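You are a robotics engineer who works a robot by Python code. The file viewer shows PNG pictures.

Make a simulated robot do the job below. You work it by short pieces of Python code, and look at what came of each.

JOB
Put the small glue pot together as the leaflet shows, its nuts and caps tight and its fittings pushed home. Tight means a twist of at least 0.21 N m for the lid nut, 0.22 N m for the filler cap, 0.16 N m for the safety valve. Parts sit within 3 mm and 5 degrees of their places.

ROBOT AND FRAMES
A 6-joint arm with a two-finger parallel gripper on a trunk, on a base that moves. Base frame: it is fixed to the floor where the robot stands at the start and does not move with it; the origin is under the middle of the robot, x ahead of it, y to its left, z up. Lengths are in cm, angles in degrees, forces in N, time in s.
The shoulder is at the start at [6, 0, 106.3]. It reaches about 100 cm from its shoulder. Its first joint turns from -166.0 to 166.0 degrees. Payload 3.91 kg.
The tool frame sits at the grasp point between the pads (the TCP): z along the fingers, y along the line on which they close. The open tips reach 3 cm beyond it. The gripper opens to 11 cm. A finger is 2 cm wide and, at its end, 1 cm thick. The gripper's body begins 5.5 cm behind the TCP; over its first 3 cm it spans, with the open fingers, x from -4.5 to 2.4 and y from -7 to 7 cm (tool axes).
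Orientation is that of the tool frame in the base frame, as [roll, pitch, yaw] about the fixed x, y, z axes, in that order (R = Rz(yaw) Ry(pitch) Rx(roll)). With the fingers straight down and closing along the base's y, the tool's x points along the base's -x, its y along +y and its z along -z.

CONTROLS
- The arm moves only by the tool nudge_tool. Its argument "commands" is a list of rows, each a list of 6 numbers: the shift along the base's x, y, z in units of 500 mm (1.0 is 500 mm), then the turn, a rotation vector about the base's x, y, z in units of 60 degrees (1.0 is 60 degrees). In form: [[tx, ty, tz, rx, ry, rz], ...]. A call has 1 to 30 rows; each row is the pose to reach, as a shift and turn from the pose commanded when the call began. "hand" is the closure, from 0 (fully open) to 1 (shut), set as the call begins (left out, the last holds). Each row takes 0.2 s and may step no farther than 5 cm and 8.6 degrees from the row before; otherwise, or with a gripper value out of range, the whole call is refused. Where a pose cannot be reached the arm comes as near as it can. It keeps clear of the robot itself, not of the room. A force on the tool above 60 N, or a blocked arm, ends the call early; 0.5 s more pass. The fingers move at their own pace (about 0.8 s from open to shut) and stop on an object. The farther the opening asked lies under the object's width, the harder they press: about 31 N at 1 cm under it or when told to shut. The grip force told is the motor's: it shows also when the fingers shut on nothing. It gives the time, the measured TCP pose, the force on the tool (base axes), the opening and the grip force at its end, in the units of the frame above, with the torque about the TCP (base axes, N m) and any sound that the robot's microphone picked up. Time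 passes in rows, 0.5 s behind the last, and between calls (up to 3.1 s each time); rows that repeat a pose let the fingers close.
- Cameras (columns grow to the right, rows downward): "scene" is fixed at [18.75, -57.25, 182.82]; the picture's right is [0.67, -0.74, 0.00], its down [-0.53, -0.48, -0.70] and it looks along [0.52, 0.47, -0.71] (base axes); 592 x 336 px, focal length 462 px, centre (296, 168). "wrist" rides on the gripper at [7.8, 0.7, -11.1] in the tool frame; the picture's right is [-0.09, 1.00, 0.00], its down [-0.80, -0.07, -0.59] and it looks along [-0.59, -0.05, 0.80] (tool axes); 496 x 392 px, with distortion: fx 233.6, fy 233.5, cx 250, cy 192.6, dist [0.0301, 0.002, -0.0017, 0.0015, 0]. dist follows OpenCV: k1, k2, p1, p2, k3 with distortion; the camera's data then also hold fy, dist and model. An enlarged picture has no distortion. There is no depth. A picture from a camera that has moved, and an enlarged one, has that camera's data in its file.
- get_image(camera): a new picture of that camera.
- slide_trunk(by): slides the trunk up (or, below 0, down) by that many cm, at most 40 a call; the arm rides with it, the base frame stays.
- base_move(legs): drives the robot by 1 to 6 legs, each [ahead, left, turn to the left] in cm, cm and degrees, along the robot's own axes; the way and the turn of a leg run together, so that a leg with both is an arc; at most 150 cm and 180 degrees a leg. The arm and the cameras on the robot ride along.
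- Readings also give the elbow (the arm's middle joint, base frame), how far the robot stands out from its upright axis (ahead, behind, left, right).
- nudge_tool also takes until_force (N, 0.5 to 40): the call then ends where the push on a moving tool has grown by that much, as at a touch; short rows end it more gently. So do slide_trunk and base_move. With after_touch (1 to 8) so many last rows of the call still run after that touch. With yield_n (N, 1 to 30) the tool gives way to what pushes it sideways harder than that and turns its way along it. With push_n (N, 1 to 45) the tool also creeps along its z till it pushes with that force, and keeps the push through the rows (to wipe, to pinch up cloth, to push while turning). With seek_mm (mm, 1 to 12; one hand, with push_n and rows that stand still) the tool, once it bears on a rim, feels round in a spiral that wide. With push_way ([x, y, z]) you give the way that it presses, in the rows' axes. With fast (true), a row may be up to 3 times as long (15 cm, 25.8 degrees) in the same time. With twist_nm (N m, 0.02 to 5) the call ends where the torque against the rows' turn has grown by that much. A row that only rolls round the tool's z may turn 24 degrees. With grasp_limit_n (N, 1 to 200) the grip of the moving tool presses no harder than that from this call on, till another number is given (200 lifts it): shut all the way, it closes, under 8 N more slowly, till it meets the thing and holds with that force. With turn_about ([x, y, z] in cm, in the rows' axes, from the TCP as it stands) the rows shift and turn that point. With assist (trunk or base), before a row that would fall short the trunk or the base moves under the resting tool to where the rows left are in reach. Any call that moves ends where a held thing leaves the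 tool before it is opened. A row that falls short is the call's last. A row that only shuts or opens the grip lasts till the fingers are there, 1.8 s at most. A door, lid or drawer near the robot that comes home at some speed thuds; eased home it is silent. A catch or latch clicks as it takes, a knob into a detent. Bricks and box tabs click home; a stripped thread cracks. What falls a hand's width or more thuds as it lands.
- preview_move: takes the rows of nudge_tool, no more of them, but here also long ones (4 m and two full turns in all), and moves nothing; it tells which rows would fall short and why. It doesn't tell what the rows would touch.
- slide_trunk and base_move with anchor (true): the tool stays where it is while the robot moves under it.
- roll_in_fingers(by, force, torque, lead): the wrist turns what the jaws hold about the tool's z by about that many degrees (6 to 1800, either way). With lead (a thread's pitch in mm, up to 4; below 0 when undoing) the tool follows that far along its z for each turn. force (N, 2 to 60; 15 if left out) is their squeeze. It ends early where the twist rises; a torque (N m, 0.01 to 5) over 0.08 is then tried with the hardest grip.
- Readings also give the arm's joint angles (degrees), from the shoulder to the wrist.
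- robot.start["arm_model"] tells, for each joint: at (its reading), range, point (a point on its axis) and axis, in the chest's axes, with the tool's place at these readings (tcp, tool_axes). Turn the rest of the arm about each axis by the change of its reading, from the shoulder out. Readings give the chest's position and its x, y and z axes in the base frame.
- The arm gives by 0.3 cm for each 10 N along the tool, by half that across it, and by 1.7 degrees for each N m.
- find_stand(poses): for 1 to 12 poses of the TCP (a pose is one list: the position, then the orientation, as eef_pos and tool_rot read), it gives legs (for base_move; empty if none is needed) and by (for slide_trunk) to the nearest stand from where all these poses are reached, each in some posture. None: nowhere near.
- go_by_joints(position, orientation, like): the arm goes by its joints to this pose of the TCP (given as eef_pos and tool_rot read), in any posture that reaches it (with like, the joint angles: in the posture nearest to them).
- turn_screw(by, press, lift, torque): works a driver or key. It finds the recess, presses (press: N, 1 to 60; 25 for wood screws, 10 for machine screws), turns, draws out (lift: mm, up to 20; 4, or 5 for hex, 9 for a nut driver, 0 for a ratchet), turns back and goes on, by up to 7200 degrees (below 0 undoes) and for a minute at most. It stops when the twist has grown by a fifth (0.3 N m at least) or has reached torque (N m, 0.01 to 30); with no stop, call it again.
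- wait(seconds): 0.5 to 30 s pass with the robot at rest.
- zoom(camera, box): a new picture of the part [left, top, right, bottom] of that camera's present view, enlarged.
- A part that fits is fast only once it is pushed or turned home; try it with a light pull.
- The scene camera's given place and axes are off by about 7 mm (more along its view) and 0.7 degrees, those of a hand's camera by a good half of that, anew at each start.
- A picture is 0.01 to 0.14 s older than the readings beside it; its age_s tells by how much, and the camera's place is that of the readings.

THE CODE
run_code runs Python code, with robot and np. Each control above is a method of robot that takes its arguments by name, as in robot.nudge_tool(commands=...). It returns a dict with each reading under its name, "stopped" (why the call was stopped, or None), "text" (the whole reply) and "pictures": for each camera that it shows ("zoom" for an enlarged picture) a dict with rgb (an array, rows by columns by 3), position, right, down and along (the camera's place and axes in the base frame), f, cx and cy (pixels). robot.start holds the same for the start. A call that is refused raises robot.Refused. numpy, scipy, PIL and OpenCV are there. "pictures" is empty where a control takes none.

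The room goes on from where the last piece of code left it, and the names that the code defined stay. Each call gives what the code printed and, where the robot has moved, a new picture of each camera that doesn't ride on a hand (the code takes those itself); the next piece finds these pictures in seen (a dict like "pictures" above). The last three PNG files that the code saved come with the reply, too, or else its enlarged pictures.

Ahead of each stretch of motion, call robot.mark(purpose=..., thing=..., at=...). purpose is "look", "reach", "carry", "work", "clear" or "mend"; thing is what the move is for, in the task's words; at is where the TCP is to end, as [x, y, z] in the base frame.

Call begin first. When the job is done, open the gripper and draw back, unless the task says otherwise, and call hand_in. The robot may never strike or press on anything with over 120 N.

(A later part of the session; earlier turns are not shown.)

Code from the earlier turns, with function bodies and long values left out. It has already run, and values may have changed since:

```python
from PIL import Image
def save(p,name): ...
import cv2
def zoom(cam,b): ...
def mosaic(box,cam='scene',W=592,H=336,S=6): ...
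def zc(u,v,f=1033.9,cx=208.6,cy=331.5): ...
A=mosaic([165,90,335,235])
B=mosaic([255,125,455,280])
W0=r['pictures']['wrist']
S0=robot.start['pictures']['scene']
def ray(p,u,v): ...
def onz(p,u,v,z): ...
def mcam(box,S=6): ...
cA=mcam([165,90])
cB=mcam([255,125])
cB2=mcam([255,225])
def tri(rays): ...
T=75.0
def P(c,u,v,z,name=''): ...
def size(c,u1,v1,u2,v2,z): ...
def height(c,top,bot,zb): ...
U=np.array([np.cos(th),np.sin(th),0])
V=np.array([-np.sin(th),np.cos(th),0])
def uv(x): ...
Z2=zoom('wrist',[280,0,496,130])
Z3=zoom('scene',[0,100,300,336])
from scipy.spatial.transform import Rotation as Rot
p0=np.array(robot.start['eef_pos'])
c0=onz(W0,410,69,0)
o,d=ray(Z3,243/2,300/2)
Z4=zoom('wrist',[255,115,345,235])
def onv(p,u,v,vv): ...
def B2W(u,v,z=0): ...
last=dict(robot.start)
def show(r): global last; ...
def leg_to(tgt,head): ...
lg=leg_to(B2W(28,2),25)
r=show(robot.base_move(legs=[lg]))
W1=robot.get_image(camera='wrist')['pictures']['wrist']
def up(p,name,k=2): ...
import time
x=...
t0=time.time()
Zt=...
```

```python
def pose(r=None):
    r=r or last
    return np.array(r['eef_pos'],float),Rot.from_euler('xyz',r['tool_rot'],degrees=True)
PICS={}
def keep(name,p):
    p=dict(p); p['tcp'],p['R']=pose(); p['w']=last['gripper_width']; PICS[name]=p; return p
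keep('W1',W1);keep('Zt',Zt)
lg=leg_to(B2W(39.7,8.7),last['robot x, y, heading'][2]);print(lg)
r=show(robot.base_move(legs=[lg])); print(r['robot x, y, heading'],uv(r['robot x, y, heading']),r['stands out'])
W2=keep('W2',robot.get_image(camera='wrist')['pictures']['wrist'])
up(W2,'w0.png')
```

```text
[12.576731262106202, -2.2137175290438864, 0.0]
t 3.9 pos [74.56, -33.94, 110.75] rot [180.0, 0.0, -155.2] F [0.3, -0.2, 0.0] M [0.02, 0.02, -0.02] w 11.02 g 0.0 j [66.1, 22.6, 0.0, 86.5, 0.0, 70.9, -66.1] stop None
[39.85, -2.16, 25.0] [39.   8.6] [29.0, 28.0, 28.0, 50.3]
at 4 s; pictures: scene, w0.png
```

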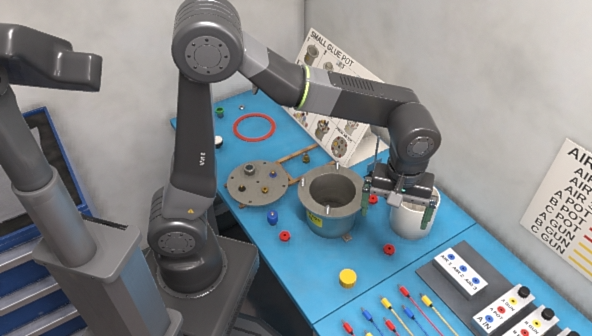

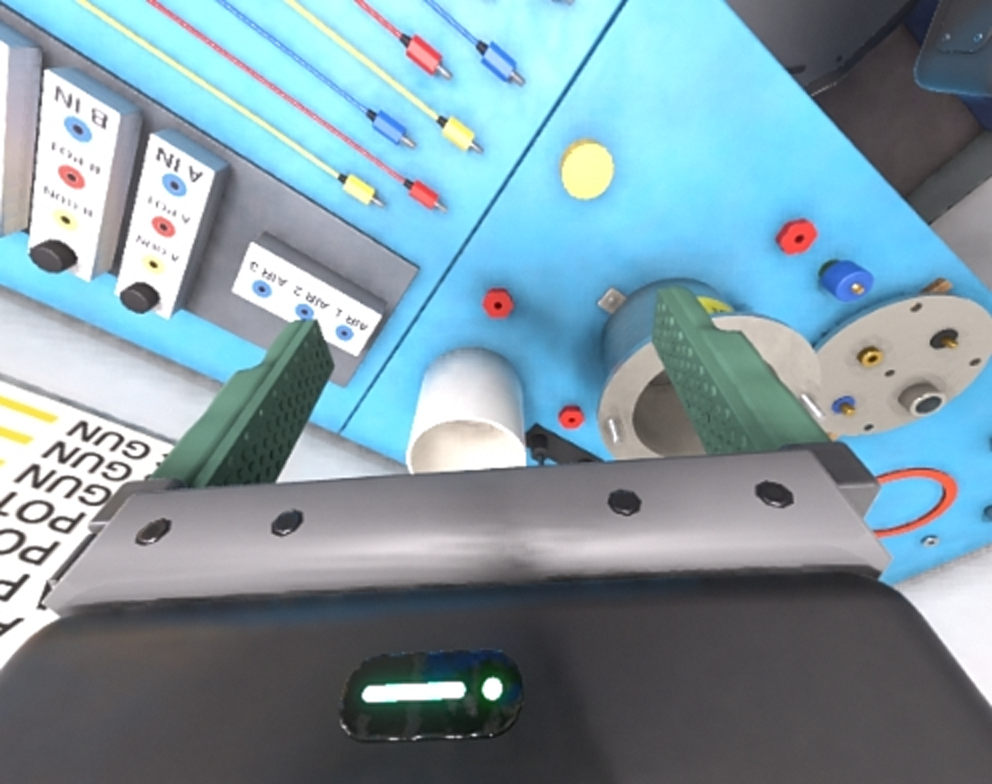

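```python
lib=r'''
import numpy as np, cv2
from PIL import Image
from scipy.spatial.transform import Rotation as Rot, Slerp
from scipy.optimize import least_squares
CORR={'wrist':np.zeros(6),'scene':np.zeros(6)}
def cam(p,corr=None):
    c=CORR[p.get('cam','wrist')] if corr is None else corr
    Rn=np.array([p['right'],p['down'],p['along']],float).T
    u_,s_,vt=np.linalg.svd(Rn); Rn=u_@vt
    return np.array(p['position'],float)+Rn@c[:3], Rn@Rot.from_rotvec(np.radians(c[3:6])).as_matrix()
def rays(p,uvs,corr=None):
    uvs=np.atleast_2d(np.array(uvs,float)); o,R=cam(p,corr)
    if p.get('dist') is not None and np.any(p['dist']):
        K=np.array([[p['f'],0,p['cx']],[0,p.get('fy',p['f']),p['cy']],[0,0,1]])
        xy=cv2.undistortPoints(uvs[:,None,:],K,np.array(p['dist'],float))[:,0]
    else: xy=(uvs-[p['cx'],p['cy']])/p['f']
    d=np.c_[xy,np.ones(len(xy))]@R.T
    return o,d/np.linalg.norm(d,axis=1)[:,None]
def ray(p,u,v,corr=None):
    o,d=rays(p,[[u,v]],corr); return o,d[0]
def onz(p,u,v,z):
    o,d=ray(p,u,v); return o+d*(z-o[2])/d[2]
def onzs(p,uvs,z,corr=None):
    o,d=rays(p,uvs,corr); return o+d*((z-o[2])/d[:,2])[:,None]
def proj(p,X,corr=None):
    o,R=cam(p,corr); X=np.array(X,float); q=(np.atleast_2d(X)-o)@R
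    r=q[:,:2]/q[:,2:3]*p['f']+[p['cx'],p['cy']]
    return r[0] if X.ndim==1 else r
CAMI={'wrist':(233.6,250.,192.6,496,392),'scene':(461.6,296.,168.,592,336)}
def mos(name,box,S=4,camn='wrist'):
    f0,cx0,cy0,W,H=CAMI[camn]; l,t,r,b=box
    l=max(0,l);t=max(0,t);r=min(W,r);b=min(H,b)
    w,h=W/S,H/S; mg=10 if camn=='wrist' and S<5 else 5
    out=np.zeros((int((b-t)*S),int((r-l)*S),3),np.float32); wt=np.zeros(out.shape[:2],np.float32)
    nx=max(1,int(np.ceil((r-l-mg)/(w-mg)-1e-6))); ny=max(1,int(np.ceil((b-t-mg)/(h-mg)-1e-6)))
    xs=np.linspace(l,r-w,nx) if nx>1 else [(l+r-w)/2]; ys=np.linspace(t,b-h,ny) if ny>1 else [(t+b-h)/2]
    f=f0*S; cx=(cx0-l)*S; cy=(cy0-t)*S
    for y in ys:
        for x in xs:
            x=min(max(x,0),W-w);y=min(max(y,0),H-h)
            p=robot.zoom(camera=camn,box=[float(x),float(y),float(min(W,x+w)),float(min(H,y+h))])['pictures']['zoom']
            s=p['f']/f
            # pixel centres at +0.5 of the index
            M=np.array([[s,0,(0.5-cx)*s+p['cx']-0.5],[0,s,(0.5-cy)*s+p['cy']-0.5]])
            hh,ww=p['rgb'].shape[:2]
            wm=np.minimum.outer(np.minimum(np.arange(hh)+1,hh-np.arange(hh)),np.minimum(np.arange(ww)+1,ww-np.arange(ww))).astype(np.float32)**2
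            im=cv2.warpAffine(p['rgb'].astype(np.float32),M,out.shape[1::-1],flags=cv2.WARP_INVERSE_MAP|cv2.INTER_CUBIC,borderMode=cv2.BORDER_REPLICATE)
            m=cv2.warpAffine(wm,M,out.shape[1::-1],flags=cv2.WARP_INVERSE_MAP|cv2.INTER_LINEAR)
            out+=im*m[...,None]; wt+=m
    q={k:p[k] for k in('position','right','down','along')}
    q.update(rgb=np.clip(out/np.maximum(wt,1e-6)[...,None],0,255).astype(np.uint8),f=f,cx=cx-0.5,cy=cy-0.5,cam=camn)
    q=keep(name,q); Image.fromarray(q['rgb']).save(name+'.png'); return q
def circ(c,r,n=90,a0=0,a1=360):
    a=np.radians(np.linspace(a0,a1,n)); return np.array(c,float)+r*np.c_[np.cos(a),np.sin(a),0*a]
def draw(p,name,curves=(),pts=(),box=None,k=1):
    im=p['rgb']; l=t=0
    if box is not None:
        l,t,r,b=[int(v) for v in box]; l=max(l,0);t=max(t,0); im=im[t:b,l:r]
    im=cv2.resize(np.ascontiguousarray(im),None,fx=k,fy=k,interpolation=cv2.INTER_CUBIC)
    g=lambda q:((np.array(q)-[l,t]+.5)*k-.5)
    for c in curves:
        for q in g(proj(p,c)): cv2.circle(im,(int(round(q[0]*16)),int(round(q[1]*16))),14,(255,0,255),-1,cv2.LINE_AA,4)
    for q in pts:
        q=g(proj(p,q) if len(q)==3 else q); cv2.circle(im,(int(round(q[0]*16)),int(round(q[1]*16))),16,(0,255,0),-1,cv2.LINE_AA,4)
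    Image.fromarray(im).save(name+'.png')
R0=Rot.from_matrix(np.diag([-1.,1,-1]))
def RH(h,lean=0): return Rot.from_euler('z',h,degrees=True)*Rot.from_euler('y',-lean,degrees=True)*R0
def head(r=None):
    r=r or last; j=r['joint angles']; R=pose(r)[1]; y=R.apply([0,1,0]); h=np.degrees(np.arctan2(y[1],y[0]))-90
    g=r['robot x, y, heading'][2]-j[0]-j[6]; return h+360*np.round((g-h)/360)
def leanof(r=None):
    R=pose(r)[1]; h=np.radians(head(r)); z=R.apply([0,0,1]); return np.degrees(np.arcsin(z@[np.cos(h),np.sin(h),0]))
def plan(wps,v=22.,w=40.,acc=45.,blend=5.,vend=None,minrows=2):
    # wps: (x,y,z[,h[,lean]]); h None is spread along the way. returns samples of x,y,z,h,lean
    p,R=pose(); Q=[np.r_[p,head(),leanof()]]
    for q in wps:
        q=list(q)+[None]*(5-len(q)); Q.append(np.array([np.nan if a is None else a for a in q],float))
    Q=np.array(Q); s=np.r_[0,np.cumsum(np.linalg.norm(np.diff(Q[:,:3],axis=0),axis=1)+1e-3)]
    if np.isnan(Q[-1,4]): Q[-1,4]=0
    for c in (3,4):
        ok=~np.isnan(Q[:,c]); Q[:,c]=np.interp(s,s[ok],Q[ok,c])
    D=[Q[0]]
    for i in range(1,len(Q)-1):
        a,b=s[i]-s[i-1],s[i+1]-s[i]
        A=Q[i]+(Q[i-1]-Q[i])*min(blend/a,.5 if i>1 else .7); B=Q[i]+(Q[i+1]-Q[i])*min(blend/b,.5 if i<len(Q)-2 else .7)
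        D+=list(np.linspace(D[-1],A,20)[1:])
        D+=[(1-t)**2*A+2*t*(1-t)*Q[i]+t*t*B for t in np.linspace(0,1,20)[1:]]
    D+=list(np.linspace(D[-1],Q[-1],40)[1:]); D=np.array(D); d=np.diff(D,axis=0)
    m=np.r_[0,np.cumsum(np.maximum(np.linalg.norm(d[:,:3],axis=1),np.hypot(d[:,3],d[:,4])*v/w)+1e-9)]; Lm=m[-1]
    ss=np.linspace(0,Lm,2001); sm=(ss[1:]+ss[:-1])/2
    vv=np.minimum(v,np.minimum(np.sqrt(2*acc*sm),np.sqrt(2*acc*(Lm-sm))))
    tt=np.r_[0,np.cumsum(np.diff(ss)/vv)]; n=max(minrows,int(np.ceil(tt[-1]/0.2)))
    sr=np.interp(np.linspace(0,tt[-1],n+1)[1:],tt,ss)
    return np.array([np.interp(sr,m,D[:,c]) for c in range(5)]).T
def torows(Sm):
    p,R=pose(); rows=[]; prev=np.zeros(3)
    for q in Sm:
        rv=(RH(q[3],q[4])*R.inv()).as_rotvec(); a=np.linalg.norm(rv)
        if a>1e-6:
            c=[rv+rv/a*2*np.pi*k for k in(-1,0,1)]; rv=min(c,key=lambda x:np.linalg.norm(x-prev))
        prev=rv; rows.append([float(x) for x in np.r_[(q[:3]-p)/50,np.degrees(rv)/60]])
    return rows
def hw(w): return float(np.clip(1-w/11.02,0,1))
def go(wps,width=None,v=22.,w=40.,acc=45.,blend=5.,check=True,hold=0,**kw):
    Sm=plan(wps,v,w,acc,blend); rows=torows(Sm)
    if len(rows)+hold>30:
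        v2=min(72,v*(len(rows)+2)/(28-hold)); Sm=plan(wps,v2,min(120,w*v2/v),acc*v2/v,blend); rows=torows(Sm); kw['fast']=True
    rows+= [rows[-1]]*hold
    if check:
        t=robot.preview_move(commands=rows)['text']
        if 'every row is in reach' not in t: print('PREVIEW',t); raise RuntimeError('reach')
    if width is not None: kw['hand']=hw(width)
    return show(robot.nudge_tool(commands=rows,**kw))
def rel(d,n=None,step=1.0,width=None,hold=0,rot=(0,0,0),**kw):
    d=np.array(d,float); n=n or max(1,int(np.ceil(np.linalg.norm(d)/step)))
    rows=[[float(x) for x in np.r_[d/50,np.array(rot)/60]*(i+1)/n] for i in range(n)]; rows+=[rows[-1]]*hold
    if width is not None: kw['hand']=hw(width)
    return show(robot.nudge_tool(commands=rows,**kw))
def grip(width=0,n=1,**kw): return show(robot.nudge_tool(commands=[[0]*6]*n,hand=hw(width),**kw))
'''
open('lib.py','w').write(lib); exec(lib)
for c in (S0,cA,cB,cB2,Z3): c['cam']='scene'
M2=mos('M2',[190,50,496,290],4)
print(head(),leanof())
```

```text
24.80000000000004 3.593651712438093e-30
at 4 s; pictures: M2.png
```

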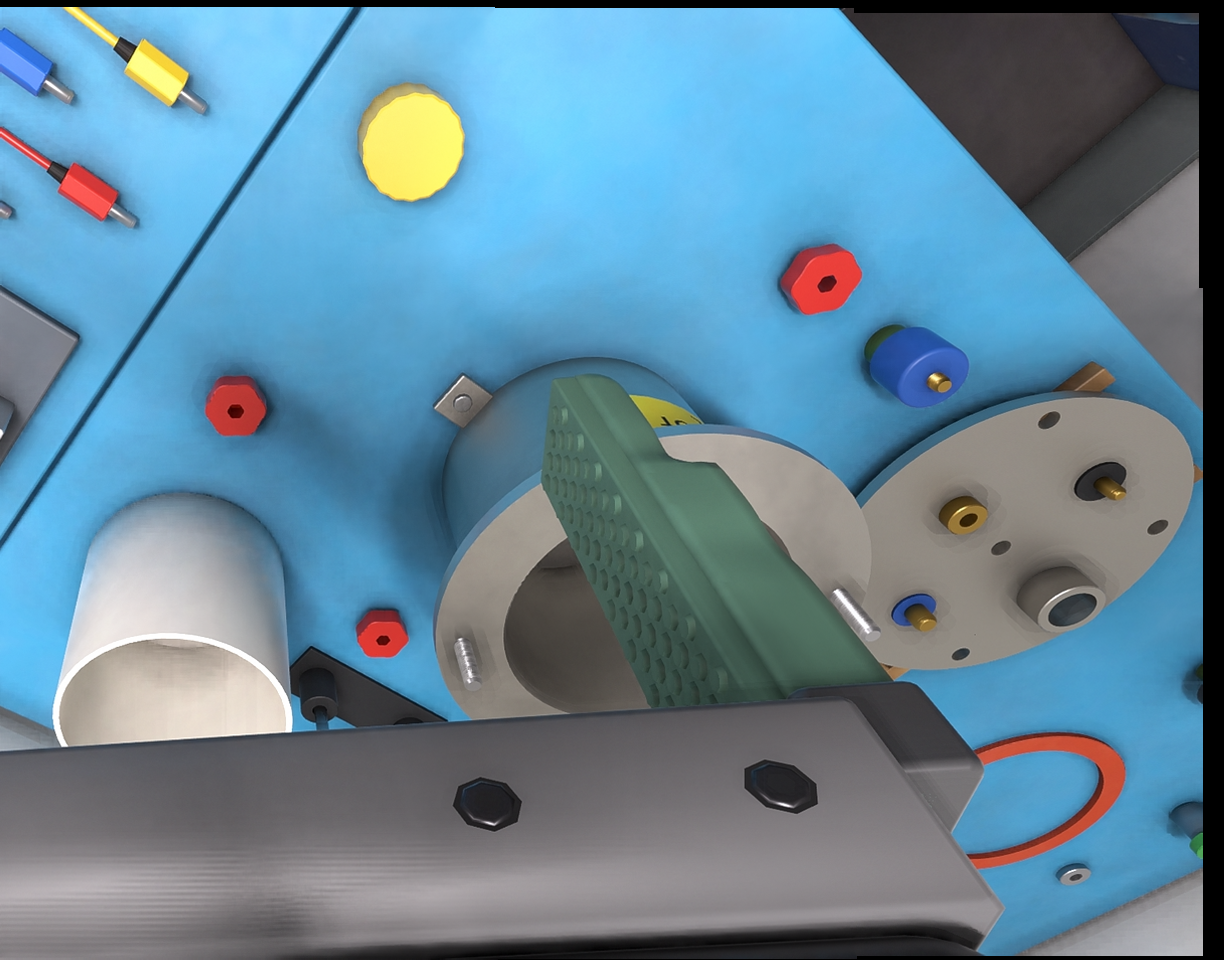

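```python
HB=-15.5
tg=B2W(98.6,0.0,101)
robot.mark(purpose='reach',thing='liner',at=list(tg))
go([(*tg,HB+90)],width=3.5)
M3=mos('M3',[0,0,496,260],3)
```

```text
t 6.9 pos [95.11, -26.18, 101.15] rot [179.8, -0.1, -105.3] F [0.3, -0.3, -0.4] M [0.01, 0.02, -0.02] w 3.45 g 0.0 j [46.3, 42.3, 0.0, 72.8, -0.1, 64.9, -96.2] stop None
   > joints allow a turn about the tool's z of: [260.0, -70.0]
at 7 s; pictures: scene, M3.png
```

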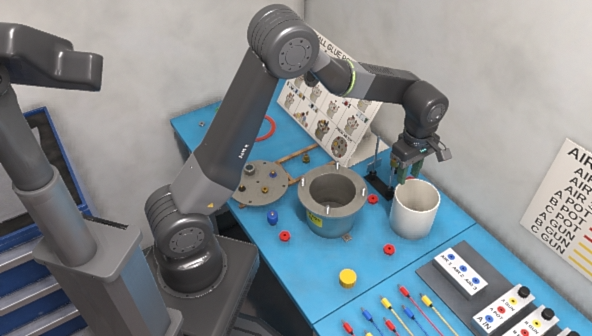

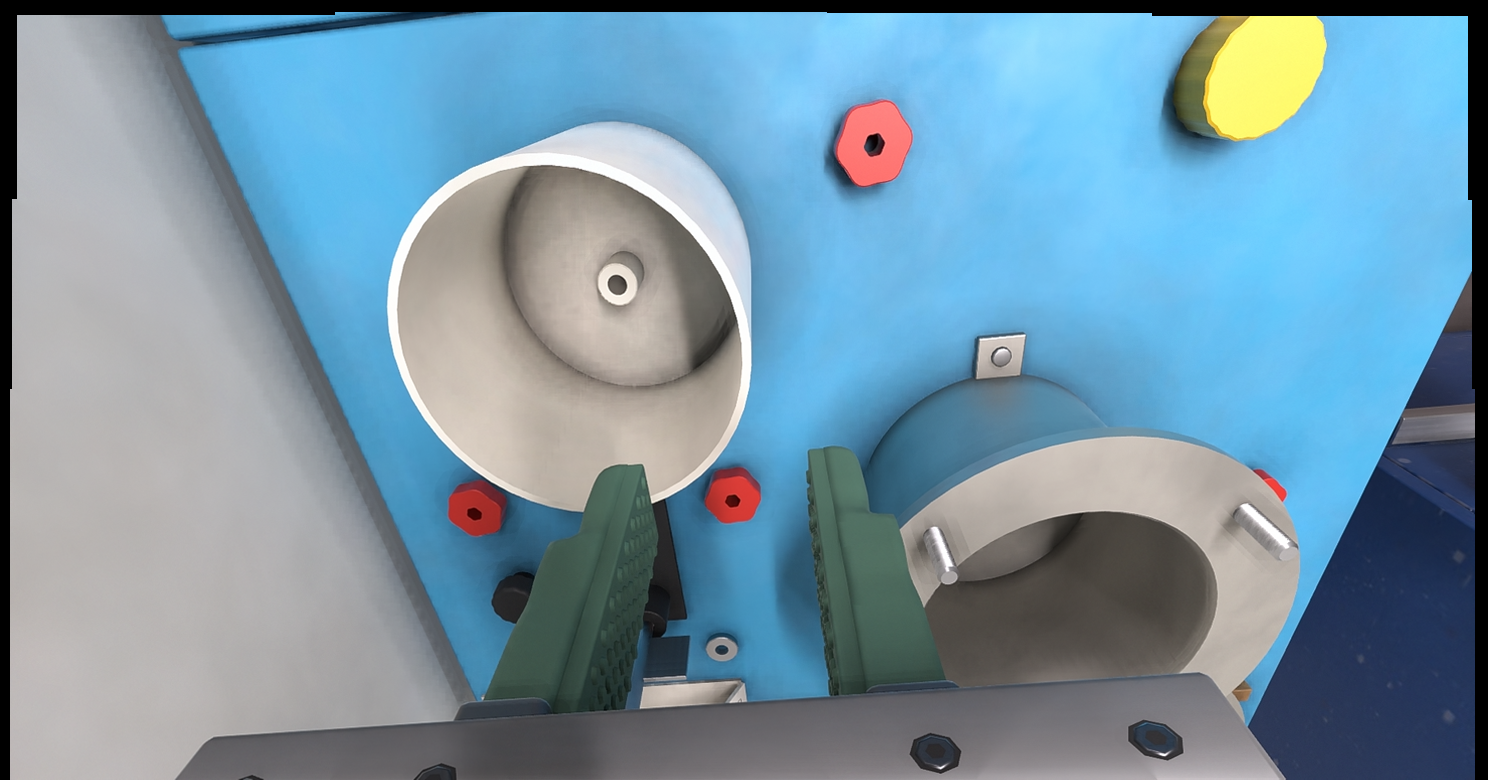

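```python
lib2=r'''
from scipy.ndimage import map_coordinates, gaussian_filter
def edges(p,c,r,arcs=((0,360),),win=6,pol=0,n=120,minG=4,ch=None,mask=None):
    # edge points near the picture of a level circle; pol +1: brighter outside
    if '_g' not in p: p['_g']=gaussian_filter(p['rgb'].astype(np.float32),(0.8,0.8,0))
    G=p['_g']; out=[]
    for a0,a1 in arcs:
        k=max(4,int(n*(a1-a0)/360)); q=proj(p,circ(c,r,k,a0,a1)); t=proj(p,circ(c,r,k,a0+.5,a1+.5))-q; qo=proj(p,circ(c,r*1.01,k,a0,a1))-q
        nn=np.c_[t[:,1],-t[:,0]]; nn/=np.linalg.norm(nn,axis=1)[:,None]; nn*=np.sign((nn*qo).sum(1))[:,None]
        s=np.arange(-win-.5,win+.51,.25)
        for a,b in zip(q,nn):
            X=a+s[:,None]*b
            if X.min()<3 or X[:,0].max()>G.shape[1]-4 or X[:,1].max()>G.shape[0]-4: continue
            v=np.array([map_coordinates(G[...,i],[X[:,1],X[:,0]],order=1) for i in range(3)]).T
            if v.max(1).min()<1: continue
            if mask is not None and mask(v): continue
            g=v[4:]-v[:-4]
            if ch is not None: m=g@np.array(ch,float)*(pol or 1)
            else: m=np.linalg.norm(g,axis=1)*(np.sign(g.sum(1))*pol if pol else 1)
            i=int(np.argmax(m))
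            if m[i]<minG or i==0 or i==len(m)-1: continue
            lo,hi=max(0,i-4),min(len(m),i+5); w_=np.clip(m[lo:hi]-.6*m[i],0,None)
            out.append(a+(s[2:-2][lo:hi]@w_/w_.sum())*b)
    return np.array(out)
def cres(p,E,c,r,corr=None):
    X=onzs(p,E,c[2],corr); d=X[:,:2]-c[:2]; rr=np.linalg.norm(d,axis=1); u=d/rr[:,None]
    Y=np.c_[c[:2]+u*r,np.full(len(u),c[2])]; a=proj(p,Y,corr); t=proj(p,Y+.01*np.c_[-u[:,1],u[:,0],0*rr],corr)-a
    t/=np.linalg.norm(t,axis=1)[:,None]; e=E-a
    return e[:,0]*t[:,1]-e[:,1]*t[:,0]
def fitc(p,c,r,wins=(10,4,2.5),free='r',**kw):
    c=np.array(c,float)
    for w in wins:
        E=edges(p,c,r,win=w,**kw)
        def un(x): return (np.r_[x[:2],x[2] if free=='z' else c[2]], x[2] if free=='r' else r)
        s=least_squares(lambda x:np.r_[cres(p,E,*un(x)),1e-6*x[2]],np.r_[c[:2],c[2] if free=='z' else r],loss='cauchy',f_scale=max(.4,w/8))
        c,r=un(s.x)
    e=cres(p,E,c,r); ok=np.abs(e)<max(.8,2.5*np.median(np.abs(e)))
    return c,r,E[ok],float(np.sqrt(np.mean(e[ok]**2)))
def c3(p,pts,z):
    X=onzs(p,np.array(pts,float),z)[:,:2]; s=np.linalg.lstsq(np.c_[2*X,np.ones(len(X))],(X**2).sum(1),rcond=None)[0]
    return np.r_[s[:2],z],float(np.sqrt(s[2]+s[0]**2+s[1]**2))
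FEAT={};OBS={};DP={};LOOSE={};FIX={}
def addc(pn,fn,pts=None,z=None,c=None,r=None,**kw):
    p=PICS[pn]
    if pts is not None: c,r=c3(p,pts,z if z is not None else FEAT[fn][2])
    elif c is None: c,r=FEAT[fn][:3],FEAT[fn][3]
    c,r,E,e=fitc(p,c,r,**kw); OBS[(pn,fn)]=E
    if fn not in FEAT: FEAT[fn]=np.r_[c,r]
    print(pn,fn,c.round(3),round(r,3),len(E),round(e,2)); return c,r
def addp(pn,fn,u,v,z=None):
    OBS[(pn,fn)]=np.array([[u,v]],float)
    if fn not in FEAT: FEAT[fn]=onz(PICS[pn],u,v,z)
def BA(verbose=True,sp=.03,sr=.05):
    fs=sorted({f for _,f in OBS}); ps=sorted({p for p,_ in OBS if PICS[p].get('cam','wrist')=='wrist'})
    key=lambda p:tuple(np.round(PICS[p]['position'],2)); ks=sorted({key(p) for p in ps})
    lo={key(p):LOOSE.get(p,1) for p in ps}
    x0=np.concatenate([CORR['wrist'],CORR['scene']]+[np.zeros(6)]*len(ks)+[FEAT[f] for f in fs]); ix={}; i=12+6*len(ks)
    for f in fs: ix[f]=slice(i,i+len(FEAT[f])); i+=len(FEAT[f])
    def one(x,pn,fn):
        p=PICS[pn]; E=OBS[(pn,fn)]; F=x[ix[fn]]
        if p.get('cam','wrist')=='wrist': k=12+6*ks.index(key(pn)); co=x[:6]+x[k:k+6]
        else: co=x[6:12]
        if len(F)==3: return (proj(p,F,co)-E[0])/0.8
        E=E[::max(1,len(E)//30)]; return cres(p,E,F[:3],F[3],co)/0.5*np.sqrt(6/len(E))
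    def res(x):
        o=[x[:3]/.4,x[3:6]/.4,x[6:9]/.8,x[9:12]/.7]
        for j,k in enumerate(ks): o.append(x[12+6*j:18+6*j]/np.r_[[sp]*3,[sr]*3]/lo[k])
        for f in fs: o.append((x[ix[f]]-x0[ix[f]])/10)
        for (f,a),(val,sg) in FIX.items():
            if f in ix: o.append([(x[ix[f]][a]-val)/sg])
        for fn_ in EXTRA: o.append(fn_(lambda f:x[ix[f]],x))
        o+= [one(x,*k) for k in OBS]; return np.concatenate(o)
    s=least_squares(res,x0,loss='soft_l1',f_scale=2,x_scale='jac',max_nfev=25); x=s.x
    sd=np.sqrt(np.diag(np.linalg.pinv(s.jac.T@s.jac)))
    CORR['wrist']=x[:6].copy();CORR['scene']=x[6:12].copy()
    for f in fs: FEAT[f]=x[ix[f]].copy()
    print('wrist',x[:6].round(3),'sd',sd[:6].round(3),'\nscene',x[6:12].round(3),'cost',round(s.cost,1))
    if verbose:
        for p in ps: k=12+6*ks.index(key(p)); print('  ',p,x[k:k+6].round(3))
        for f in fs: print(f,FEAT[f].round(3),'sd',sd[ix[f]].round(3),{p:round(float(np.sqrt(np.mean(one(x,p,g)**2))),1) for p,g in OBS if g==f})
EXTRA=[]
def chk(pn,name='chk',**kw):
    draw(PICS[pn],name,pts=[q for (p,f),E in OBS.items() if p==pn for q in E],**kw)
'''
open('lib2.py','w').write(lib2); exec(lib2)
for n in('W1','M2','M3'):
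    p=PICS[n];print(n,p['R'].inv().apply(p['position']-p['tcp']).round(3),p['R'].inv().apply(p['along']).round(4),p['R'].inv().apply(p['right']).round(4))
for n,c,im in(('SA',cA,A),('SB',cB,B)):
    PICS[n]=dict(c,rgb=im)
addc('M3','linerO',[(388,320),(545,153),(751,360),(470,480)],87.5,pol=-1,ch=(1,0,0),arcs=((115,400),),wins=(5,3))
addc('M3','linerI',[(398,320),(545,166),(741,360),(472,468)],87.5,pol=1,arcs=((115,400),),wins=(4,3))
addc('M2','linerO',[(54,722),(172,633),(293,718)],87.5,pol=-1,ch=(1,0,0),arcs=((100,300),),wins=(4,3))
addc('SB','linerO',[(841,410),(960,323),(1112,440),(1000,525)],87.5,pol=-1,ch=(1,0,0),wins=(4,3))
addc('M3','potI',[(1110,511),(1218,595),(1180,670),(960,570),(930,610)],87.5,pol=1,arcs=((130,340),),wins=(6,3))
addc('M2','potI',[(504,635),(540,553),(580,708),(785,545)],87.5,pol=1,arcs=((230,330),(110,125)),wins=(6,3))
addc('SB','potI',[(326,385),(455,288),(606,400),(470,497)],87.5,pol=1,arcs=((100,330),),wins=(6,3))
addc('M3','potO',[(1140,436),(1300,575),(1245,700),(903,535),(1000,467)],87.5,pol=0,arcs=((140,320),),wins=(4,3))
addc('M2','potO',[(437,635),(530,490),(720,433),(872,555)],87.5,pol=0,arcs=((80,170),(215,300)),wins=(4,3))
addc('SB','potO',[(257,385),(450,239),(676,400),(470,554)],87.5,pol=0,wins=(4,3))
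for f,z,o in [('nutA',77,{'M2':(235.5,411),'M3':(874,144),'SB':(807,742)}),('nutC',77,{'M2':(382.5,639),'M3':(732.5,501),'SB':(708,440)}),('nutB',77,{'M2':(826.5,284),'SB':(178,661)}),('nutD',77,{'M3':(474.5,513.5),'SB':(932,325)}),
  ('bolt',75.6,{'M2':(462.5,402),'M3':(1001.5,356),'SB':(552,672)}),('lidC',77,{'M2':(1000.5,547.5),'SA':(556,551)}),('lidH1',77,{'M2':(1048.5,420),'SA':(511,671)}),('lidH2',77,{'M2':(1157.5,527),'SA':(403,526)}),('lidH3',77,{'M2':(960.5,654),'SA':(598,440)}),('wash3',75.5,{'M2':(1075.5,876),'SA':(458,99)})]:
    for pn,q in o.items(): addp(pn,f,*q,z)
BA()
chk('M3','c1');chk('M2','c2');chk('SB','c3')
```

```text
W1 [  7.571   0.755 -11.11 ] [-0.591  -0.0503  0.8051] [-0.0876  0.9962 -0.0022]
M2 [  7.633   0.718 -11.24 ] [-0.5914 -0.0491  0.8048] [-0.086   0.9963 -0.0023]
M3 [  7.887   0.717 -11.114] [-0.5922 -0.0531  0.804 ] [-0.0873  0.9962  0.0014]
M3 linerO [101.222 -27.722  87.5  ] 6.349 91 0.21
M3 linerI [101.224 -27.725  87.5  ] 6.022 95 0.19
M2 linerO [101.808 -27.673  87.5  ] 6.234 62 0.19
SB linerO [102.591 -26.257  87.5  ] 6.083 118 0.23
M3 potI [86.254 -8.139 87.5  ] 6.871 59 0.19
M2 potI [87.408 -8.539 87.5  ] 6.695 28 0.12
SB potI [88.587 -7.768 87.5  ] 6.466 74 0.21
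M3 potO [86.358 -7.491 87.5  ] 10.796 23 0.68
M2 potO [87.429 -8.5   87.5  ] 10.005 37 0.16
SB potO [88.593 -7.766 87.5  ] 9.632 114 0.29
wrist [ 0.25  -0.12   0.777 -0.295 -0.478 -0.231] sd [0.193 0.3   0.397 0.122 0.222 0.261] 
scene [ 0.595  0.531 -0.856 -0.237 -0.063 -0.034] cost 123.3
   M2 [ 0.013  0.029 -0.05  -0.082  0.128  0.064]
   M3 [-0.006 -0.038 -0.019  0.084 -0.581 -0.069]
bolt [ 85.07  -17.37   75.882] sd [0.139 0.146 0.529] {'M2': 1.1, 'M3': 0.4, 'SB': 0.8}
lidC [82.109 15.369 77.405] sd [0.187 0.233 0.54 ] {'M2': 0.1, 'SA': 0.0}
lidH1 [74.943 11.268 77.38 ] sd [0.155 0.206 0.535] {'M2': 0.2, 'SA': 0.2}
lidH2 [77.993 22.529 77.416] sd [0.208 0.262 0.539] {'M2': 0.0, 'SA': 0.0}
lidH3 [89.247 19.404 77.494] sd [0.227 0.269 0.547] {'M2': 0.3, 'SA': 0.2}
linerI [101.372 -27.61   87.588   5.886] sd [3.391 2.09  8.914 2.189] {'M3': 0.3}
linerO [101.091 -27.79   88.33    6.011] sd [0.21  0.198 0.494 0.037] {'M3': 0.4, 'M2': 0.2, 'SB': 0.2}
nutA [ 88.954 -28.856  77.285] sd [0.175 0.174 0.523] {'M2': 0.2, 'M3': 0.2, 'SB': 0.3}
nutB [72.988 -4.636 77.399] sd [0.11  0.155 0.536] {'M2': 0.1, 'SB': 0.1}
nutC [100.803 -14.894  77.127] sd [0.21  0.195 0.538] {'M2': 0.5, 'M3': 0.7, 'SB': 0.8}
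nutD [115.72  -18.772  76.338] sd [0.434 0.306 0.68 ] {'M3': 1.8, 'SB': 1.2}
potI [87.148 -9.543 88.351  6.37 ] sd [0.13  0.133 0.494 0.037] {'M3': 0.6, 'M2': 0.4, 'SB': 0.4}
potO [87.01  -9.659 88.627  9.506] sd [0.131 0.135 0.494 0.055] {'M3': 2.9, 'M2': 0.5, 'SB': 0.4}
wash3 [105.187  47.521  76.361] sd [0.413 0.479 0.581] {'M2': 0.3, 'SA': 0.2}
at 7 s; pictures: c1.png, c2.png, c3.png
```

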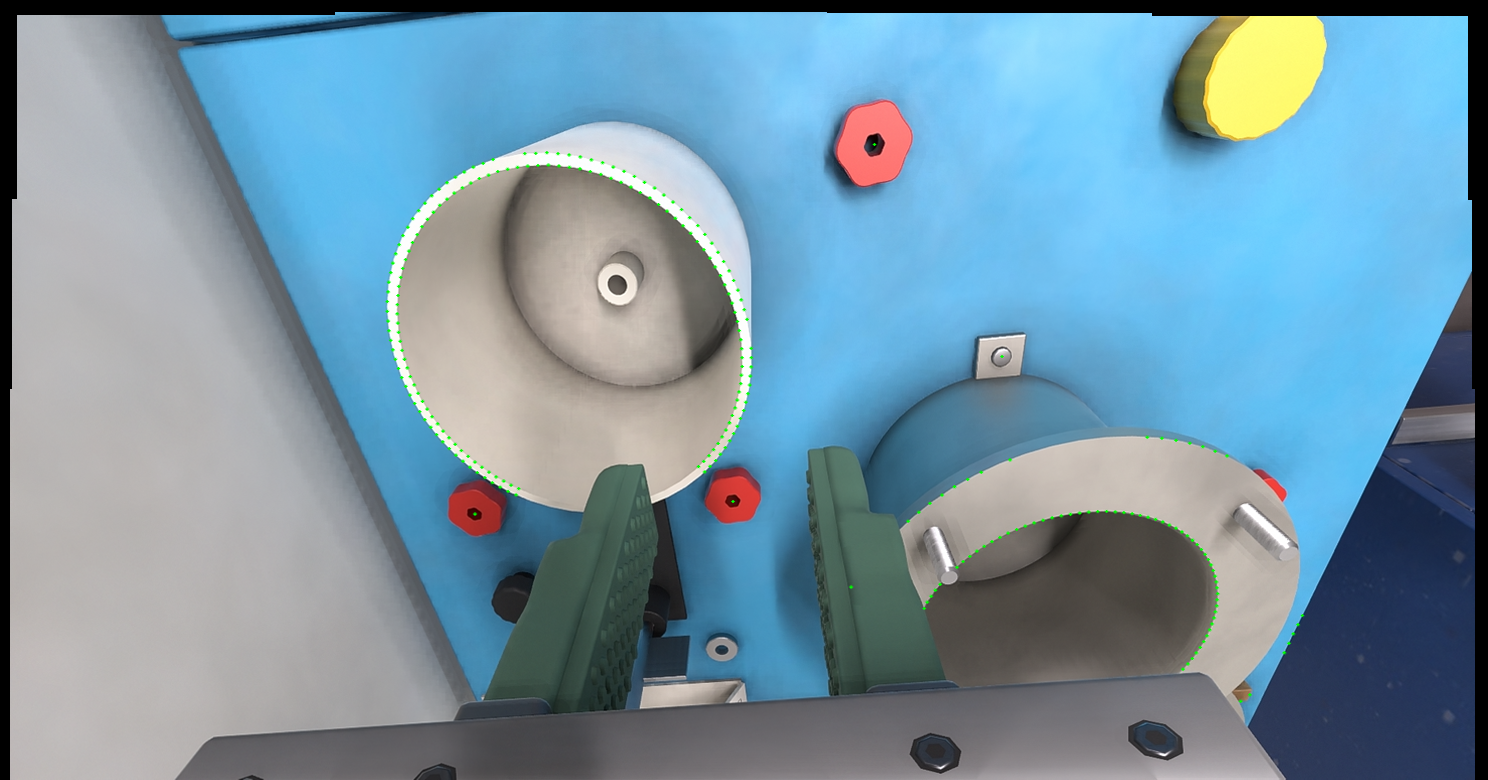

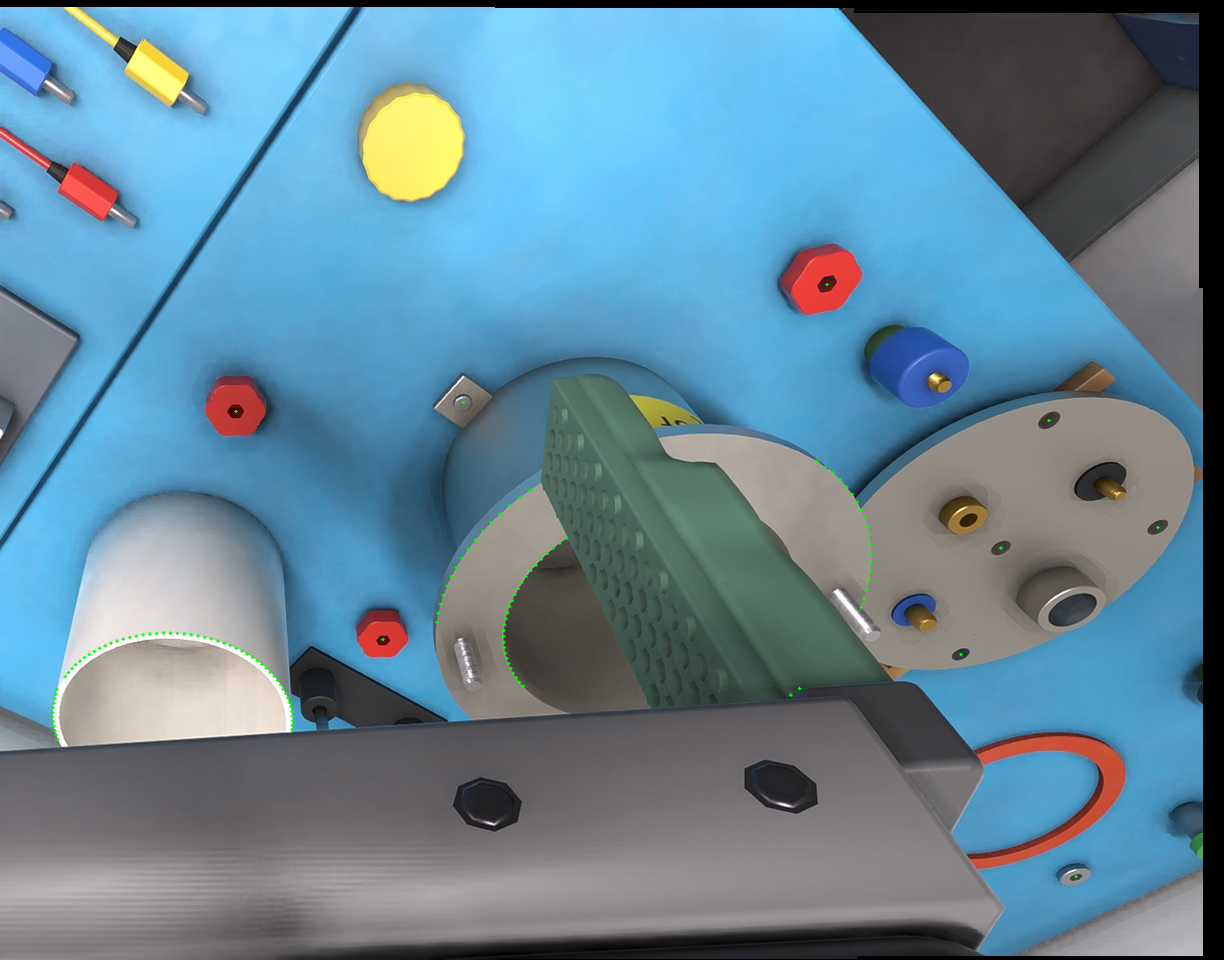

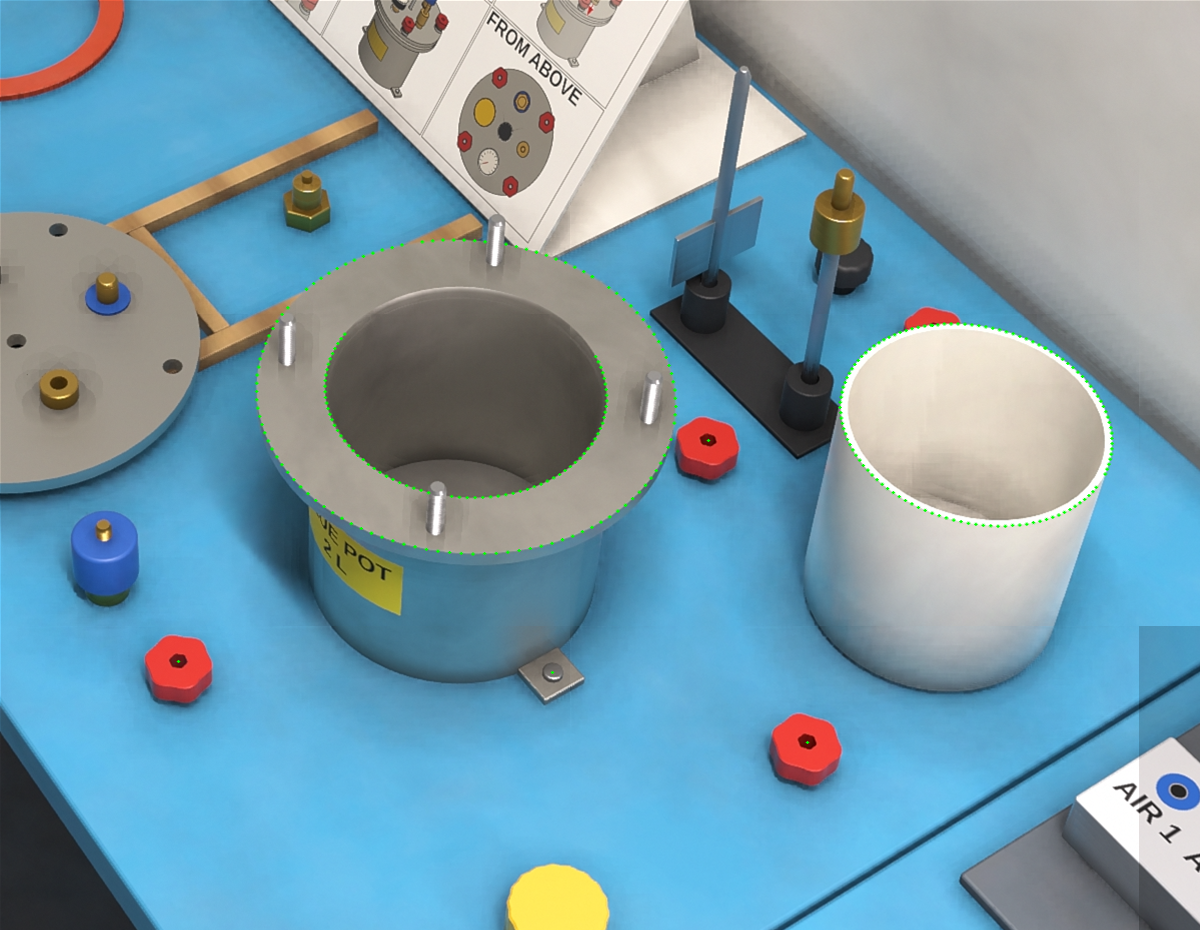

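```python
for i in range(2):
    r=robot.get_image(camera='wrist'); p=r['pictures']['wrist']; print(p['position'],p['along'],p['right'],[k for k in r])
for n in('W1','M2','M3'): print(n,PICS[n]['position'],PICS[n]['tcp'],PICS[n]['along'],PICS[n]['down'],PICS[n]['right'])
print(last['chest position'],last['chest axes'],last['robot x, y, heading'],last['elbow'])
del OBS[('M3','potO')]; del OBS[('SB','nutD')]; del OBS[('M3','nutD')]; del OBS[('M3','linerI')]
BA(sp=.1,sr=.15)
```

```text
[ 92.38 -33.59 112.28] [ 0.2044  0.5566 -0.8052] [-0.9379  0.3471  0.0019] ['stopped', 'text', 'taken', 'pictures']
[ 92.38 -33.59 112.28] [ 0.2044  0.5566 -0.8052] [-0.9379  0.3471  0.0019] ['stopped', 'text', 'taken', 'pictures']
W1 [ 55.25 -39.53 122.  ] [ 62.44 -37.04 110.89] [ 0.5576  0.2022 -0.8051] [0.7581 0.2711 0.5931] [-0.3383  0.9411  0.0022]
M2 [ 67.33 -36.49 121.99] [ 74.56 -33.94 110.75] [ 0.5575  0.2035 -0.8048] [0.7574 0.2721 0.5935] [-0.3398  0.9405  0.0023]
M3 [ 92.38 -33.59 112.28] [ 95.11 -26.18 101.15] [ 0.2044  0.5566 -0.8052] [0.2806 0.7548 0.5929] [-0.9379  0.3471  0.0019]
[40.24, -2.33, 106.35] [[0.9075, 0.42, -0.0008], [-0.42, 0.9075, 0.0015], [0.0013, -0.001, 1.0]] [39.87, -2.16, 25.0] [69.03, -8.89, 141.74]
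wrist [ 0.404  0.093  0.141 -0.159 -0.271  0.064] sd [0.249 0.295 0.323 0.157 0.218 0.262] 
scene [ 0.811  0.448 -0.696 -0.173 -0.21   0.164] cost 6.6
   M2 [ 0.016 -0.006  0.037 -0.039 -0.02   0.001]
   M3 [ 0.007  0.011 -0.028  0.016 -0.016  0.008]
bolt [ 84.399 -17.528  77.107] sd [0.21  0.202 0.529] {'M2': 0.4, 'M3': 0.2, 'SB': 0.4}
lidC [81.741 15.139 78.303] sd [0.252 0.33  0.553] {'M2': 0.1, 'SA': 0.1}
lidH1 [74.605 11.048 78.326] sd [0.227 0.293 0.543] {'M2': 0.1, 'SA': 0.1}
lidH2 [77.669 22.256 78.343] sd [0.27  0.37  0.553] {'M2': 0.1, 'SA': 0.1}
lidH3 [88.862 19.177 78.334] sd [0.291 0.375 0.566] {'M2': 0.3, 'SA': 0.2}
linerO [100.45  -27.81   89.076   5.954] sd [0.279 0.245 0.467 0.045] {'M3': 0.1, 'M2': 0.2, 'SB': 0.1}
nutA [ 88.275 -28.86   78.349] sd [0.233 0.229 0.519] {'M2': 0.6, 'M3': 0.1, 'SB': 0.3}
nutB [72.621 -4.756 78.352] sd [0.192 0.219 0.537] {'M2': 0.3, 'SB': 0.3}
nutC [ 99.928 -15.118  78.301] sd [0.282 0.24  0.536] {'M2': 0.4, 'M3': 0.5, 'SB': 0.3}
potI [86.565 -9.769 89.366  6.329] sd [0.21  0.195 0.467 0.047] {'M3': 0.1, 'M2': 0.1, 'SB': 0.1}
potO [86.536 -9.788 89.398  9.417] sd [0.205 0.202 0.473 0.071] {'M2': 0.1, 'SB': 0.1}
wash3 [104.863  47.281  77.095] sd [0.48  0.646 0.623] {'M2': 0.3, 'SA': 0.3}
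at 7 s; pictures: none, as the robot has not moved
```

```python
CT=np.array([7.8,0.7,-11.1])
print([ (np.array(PICS[n]['R'].inv().apply(PICS[n]['position']-PICS[n]['tcp']))).round(2) for n in('W1','M2','M3')])
RC=np.array([[-0.087,0.9962,0.0],[-0.8015,-0.070,-0.594],[-0.5917,-0.0517,0.8045]]).T
u_,s_,vt=np.linalg.svd(RC);RC=u_@vt
def toolpic(p):
    q=dict(p); q.update(position=CT,right=RC[:,0],down=RC[:,1],along=RC[:,2]); return q
def fingers(w):
    o=[]
    for s in(-1,1):
        y=s*w/2
        o+=[np.linspace([1,y,3],[-1,y,3],12),np.linspace([1,y,3],[1,y,-3],30),np.linspace([-1,y,3],[-1,y,-3],30),np.linspace([1,y,3],[1,y+s,3],6)]
    return o
F3=mos('F3',[175,135,320,235],6)
draw(toolpic(F3),'c1',curves=fingers(3.45),k=1.5)
draw(toolpic(M2),'c2',curves=fingers(11.02),box=[500,340,800,720],k=3)
```

```text
[array([  7.57,   0.76, -11.11]), array([  7.63,   0.72, -11.24]), array([  7.89,   0.72, -11.11])]
at 7 s; pictures: F3.png, c1.png, c2.png
```

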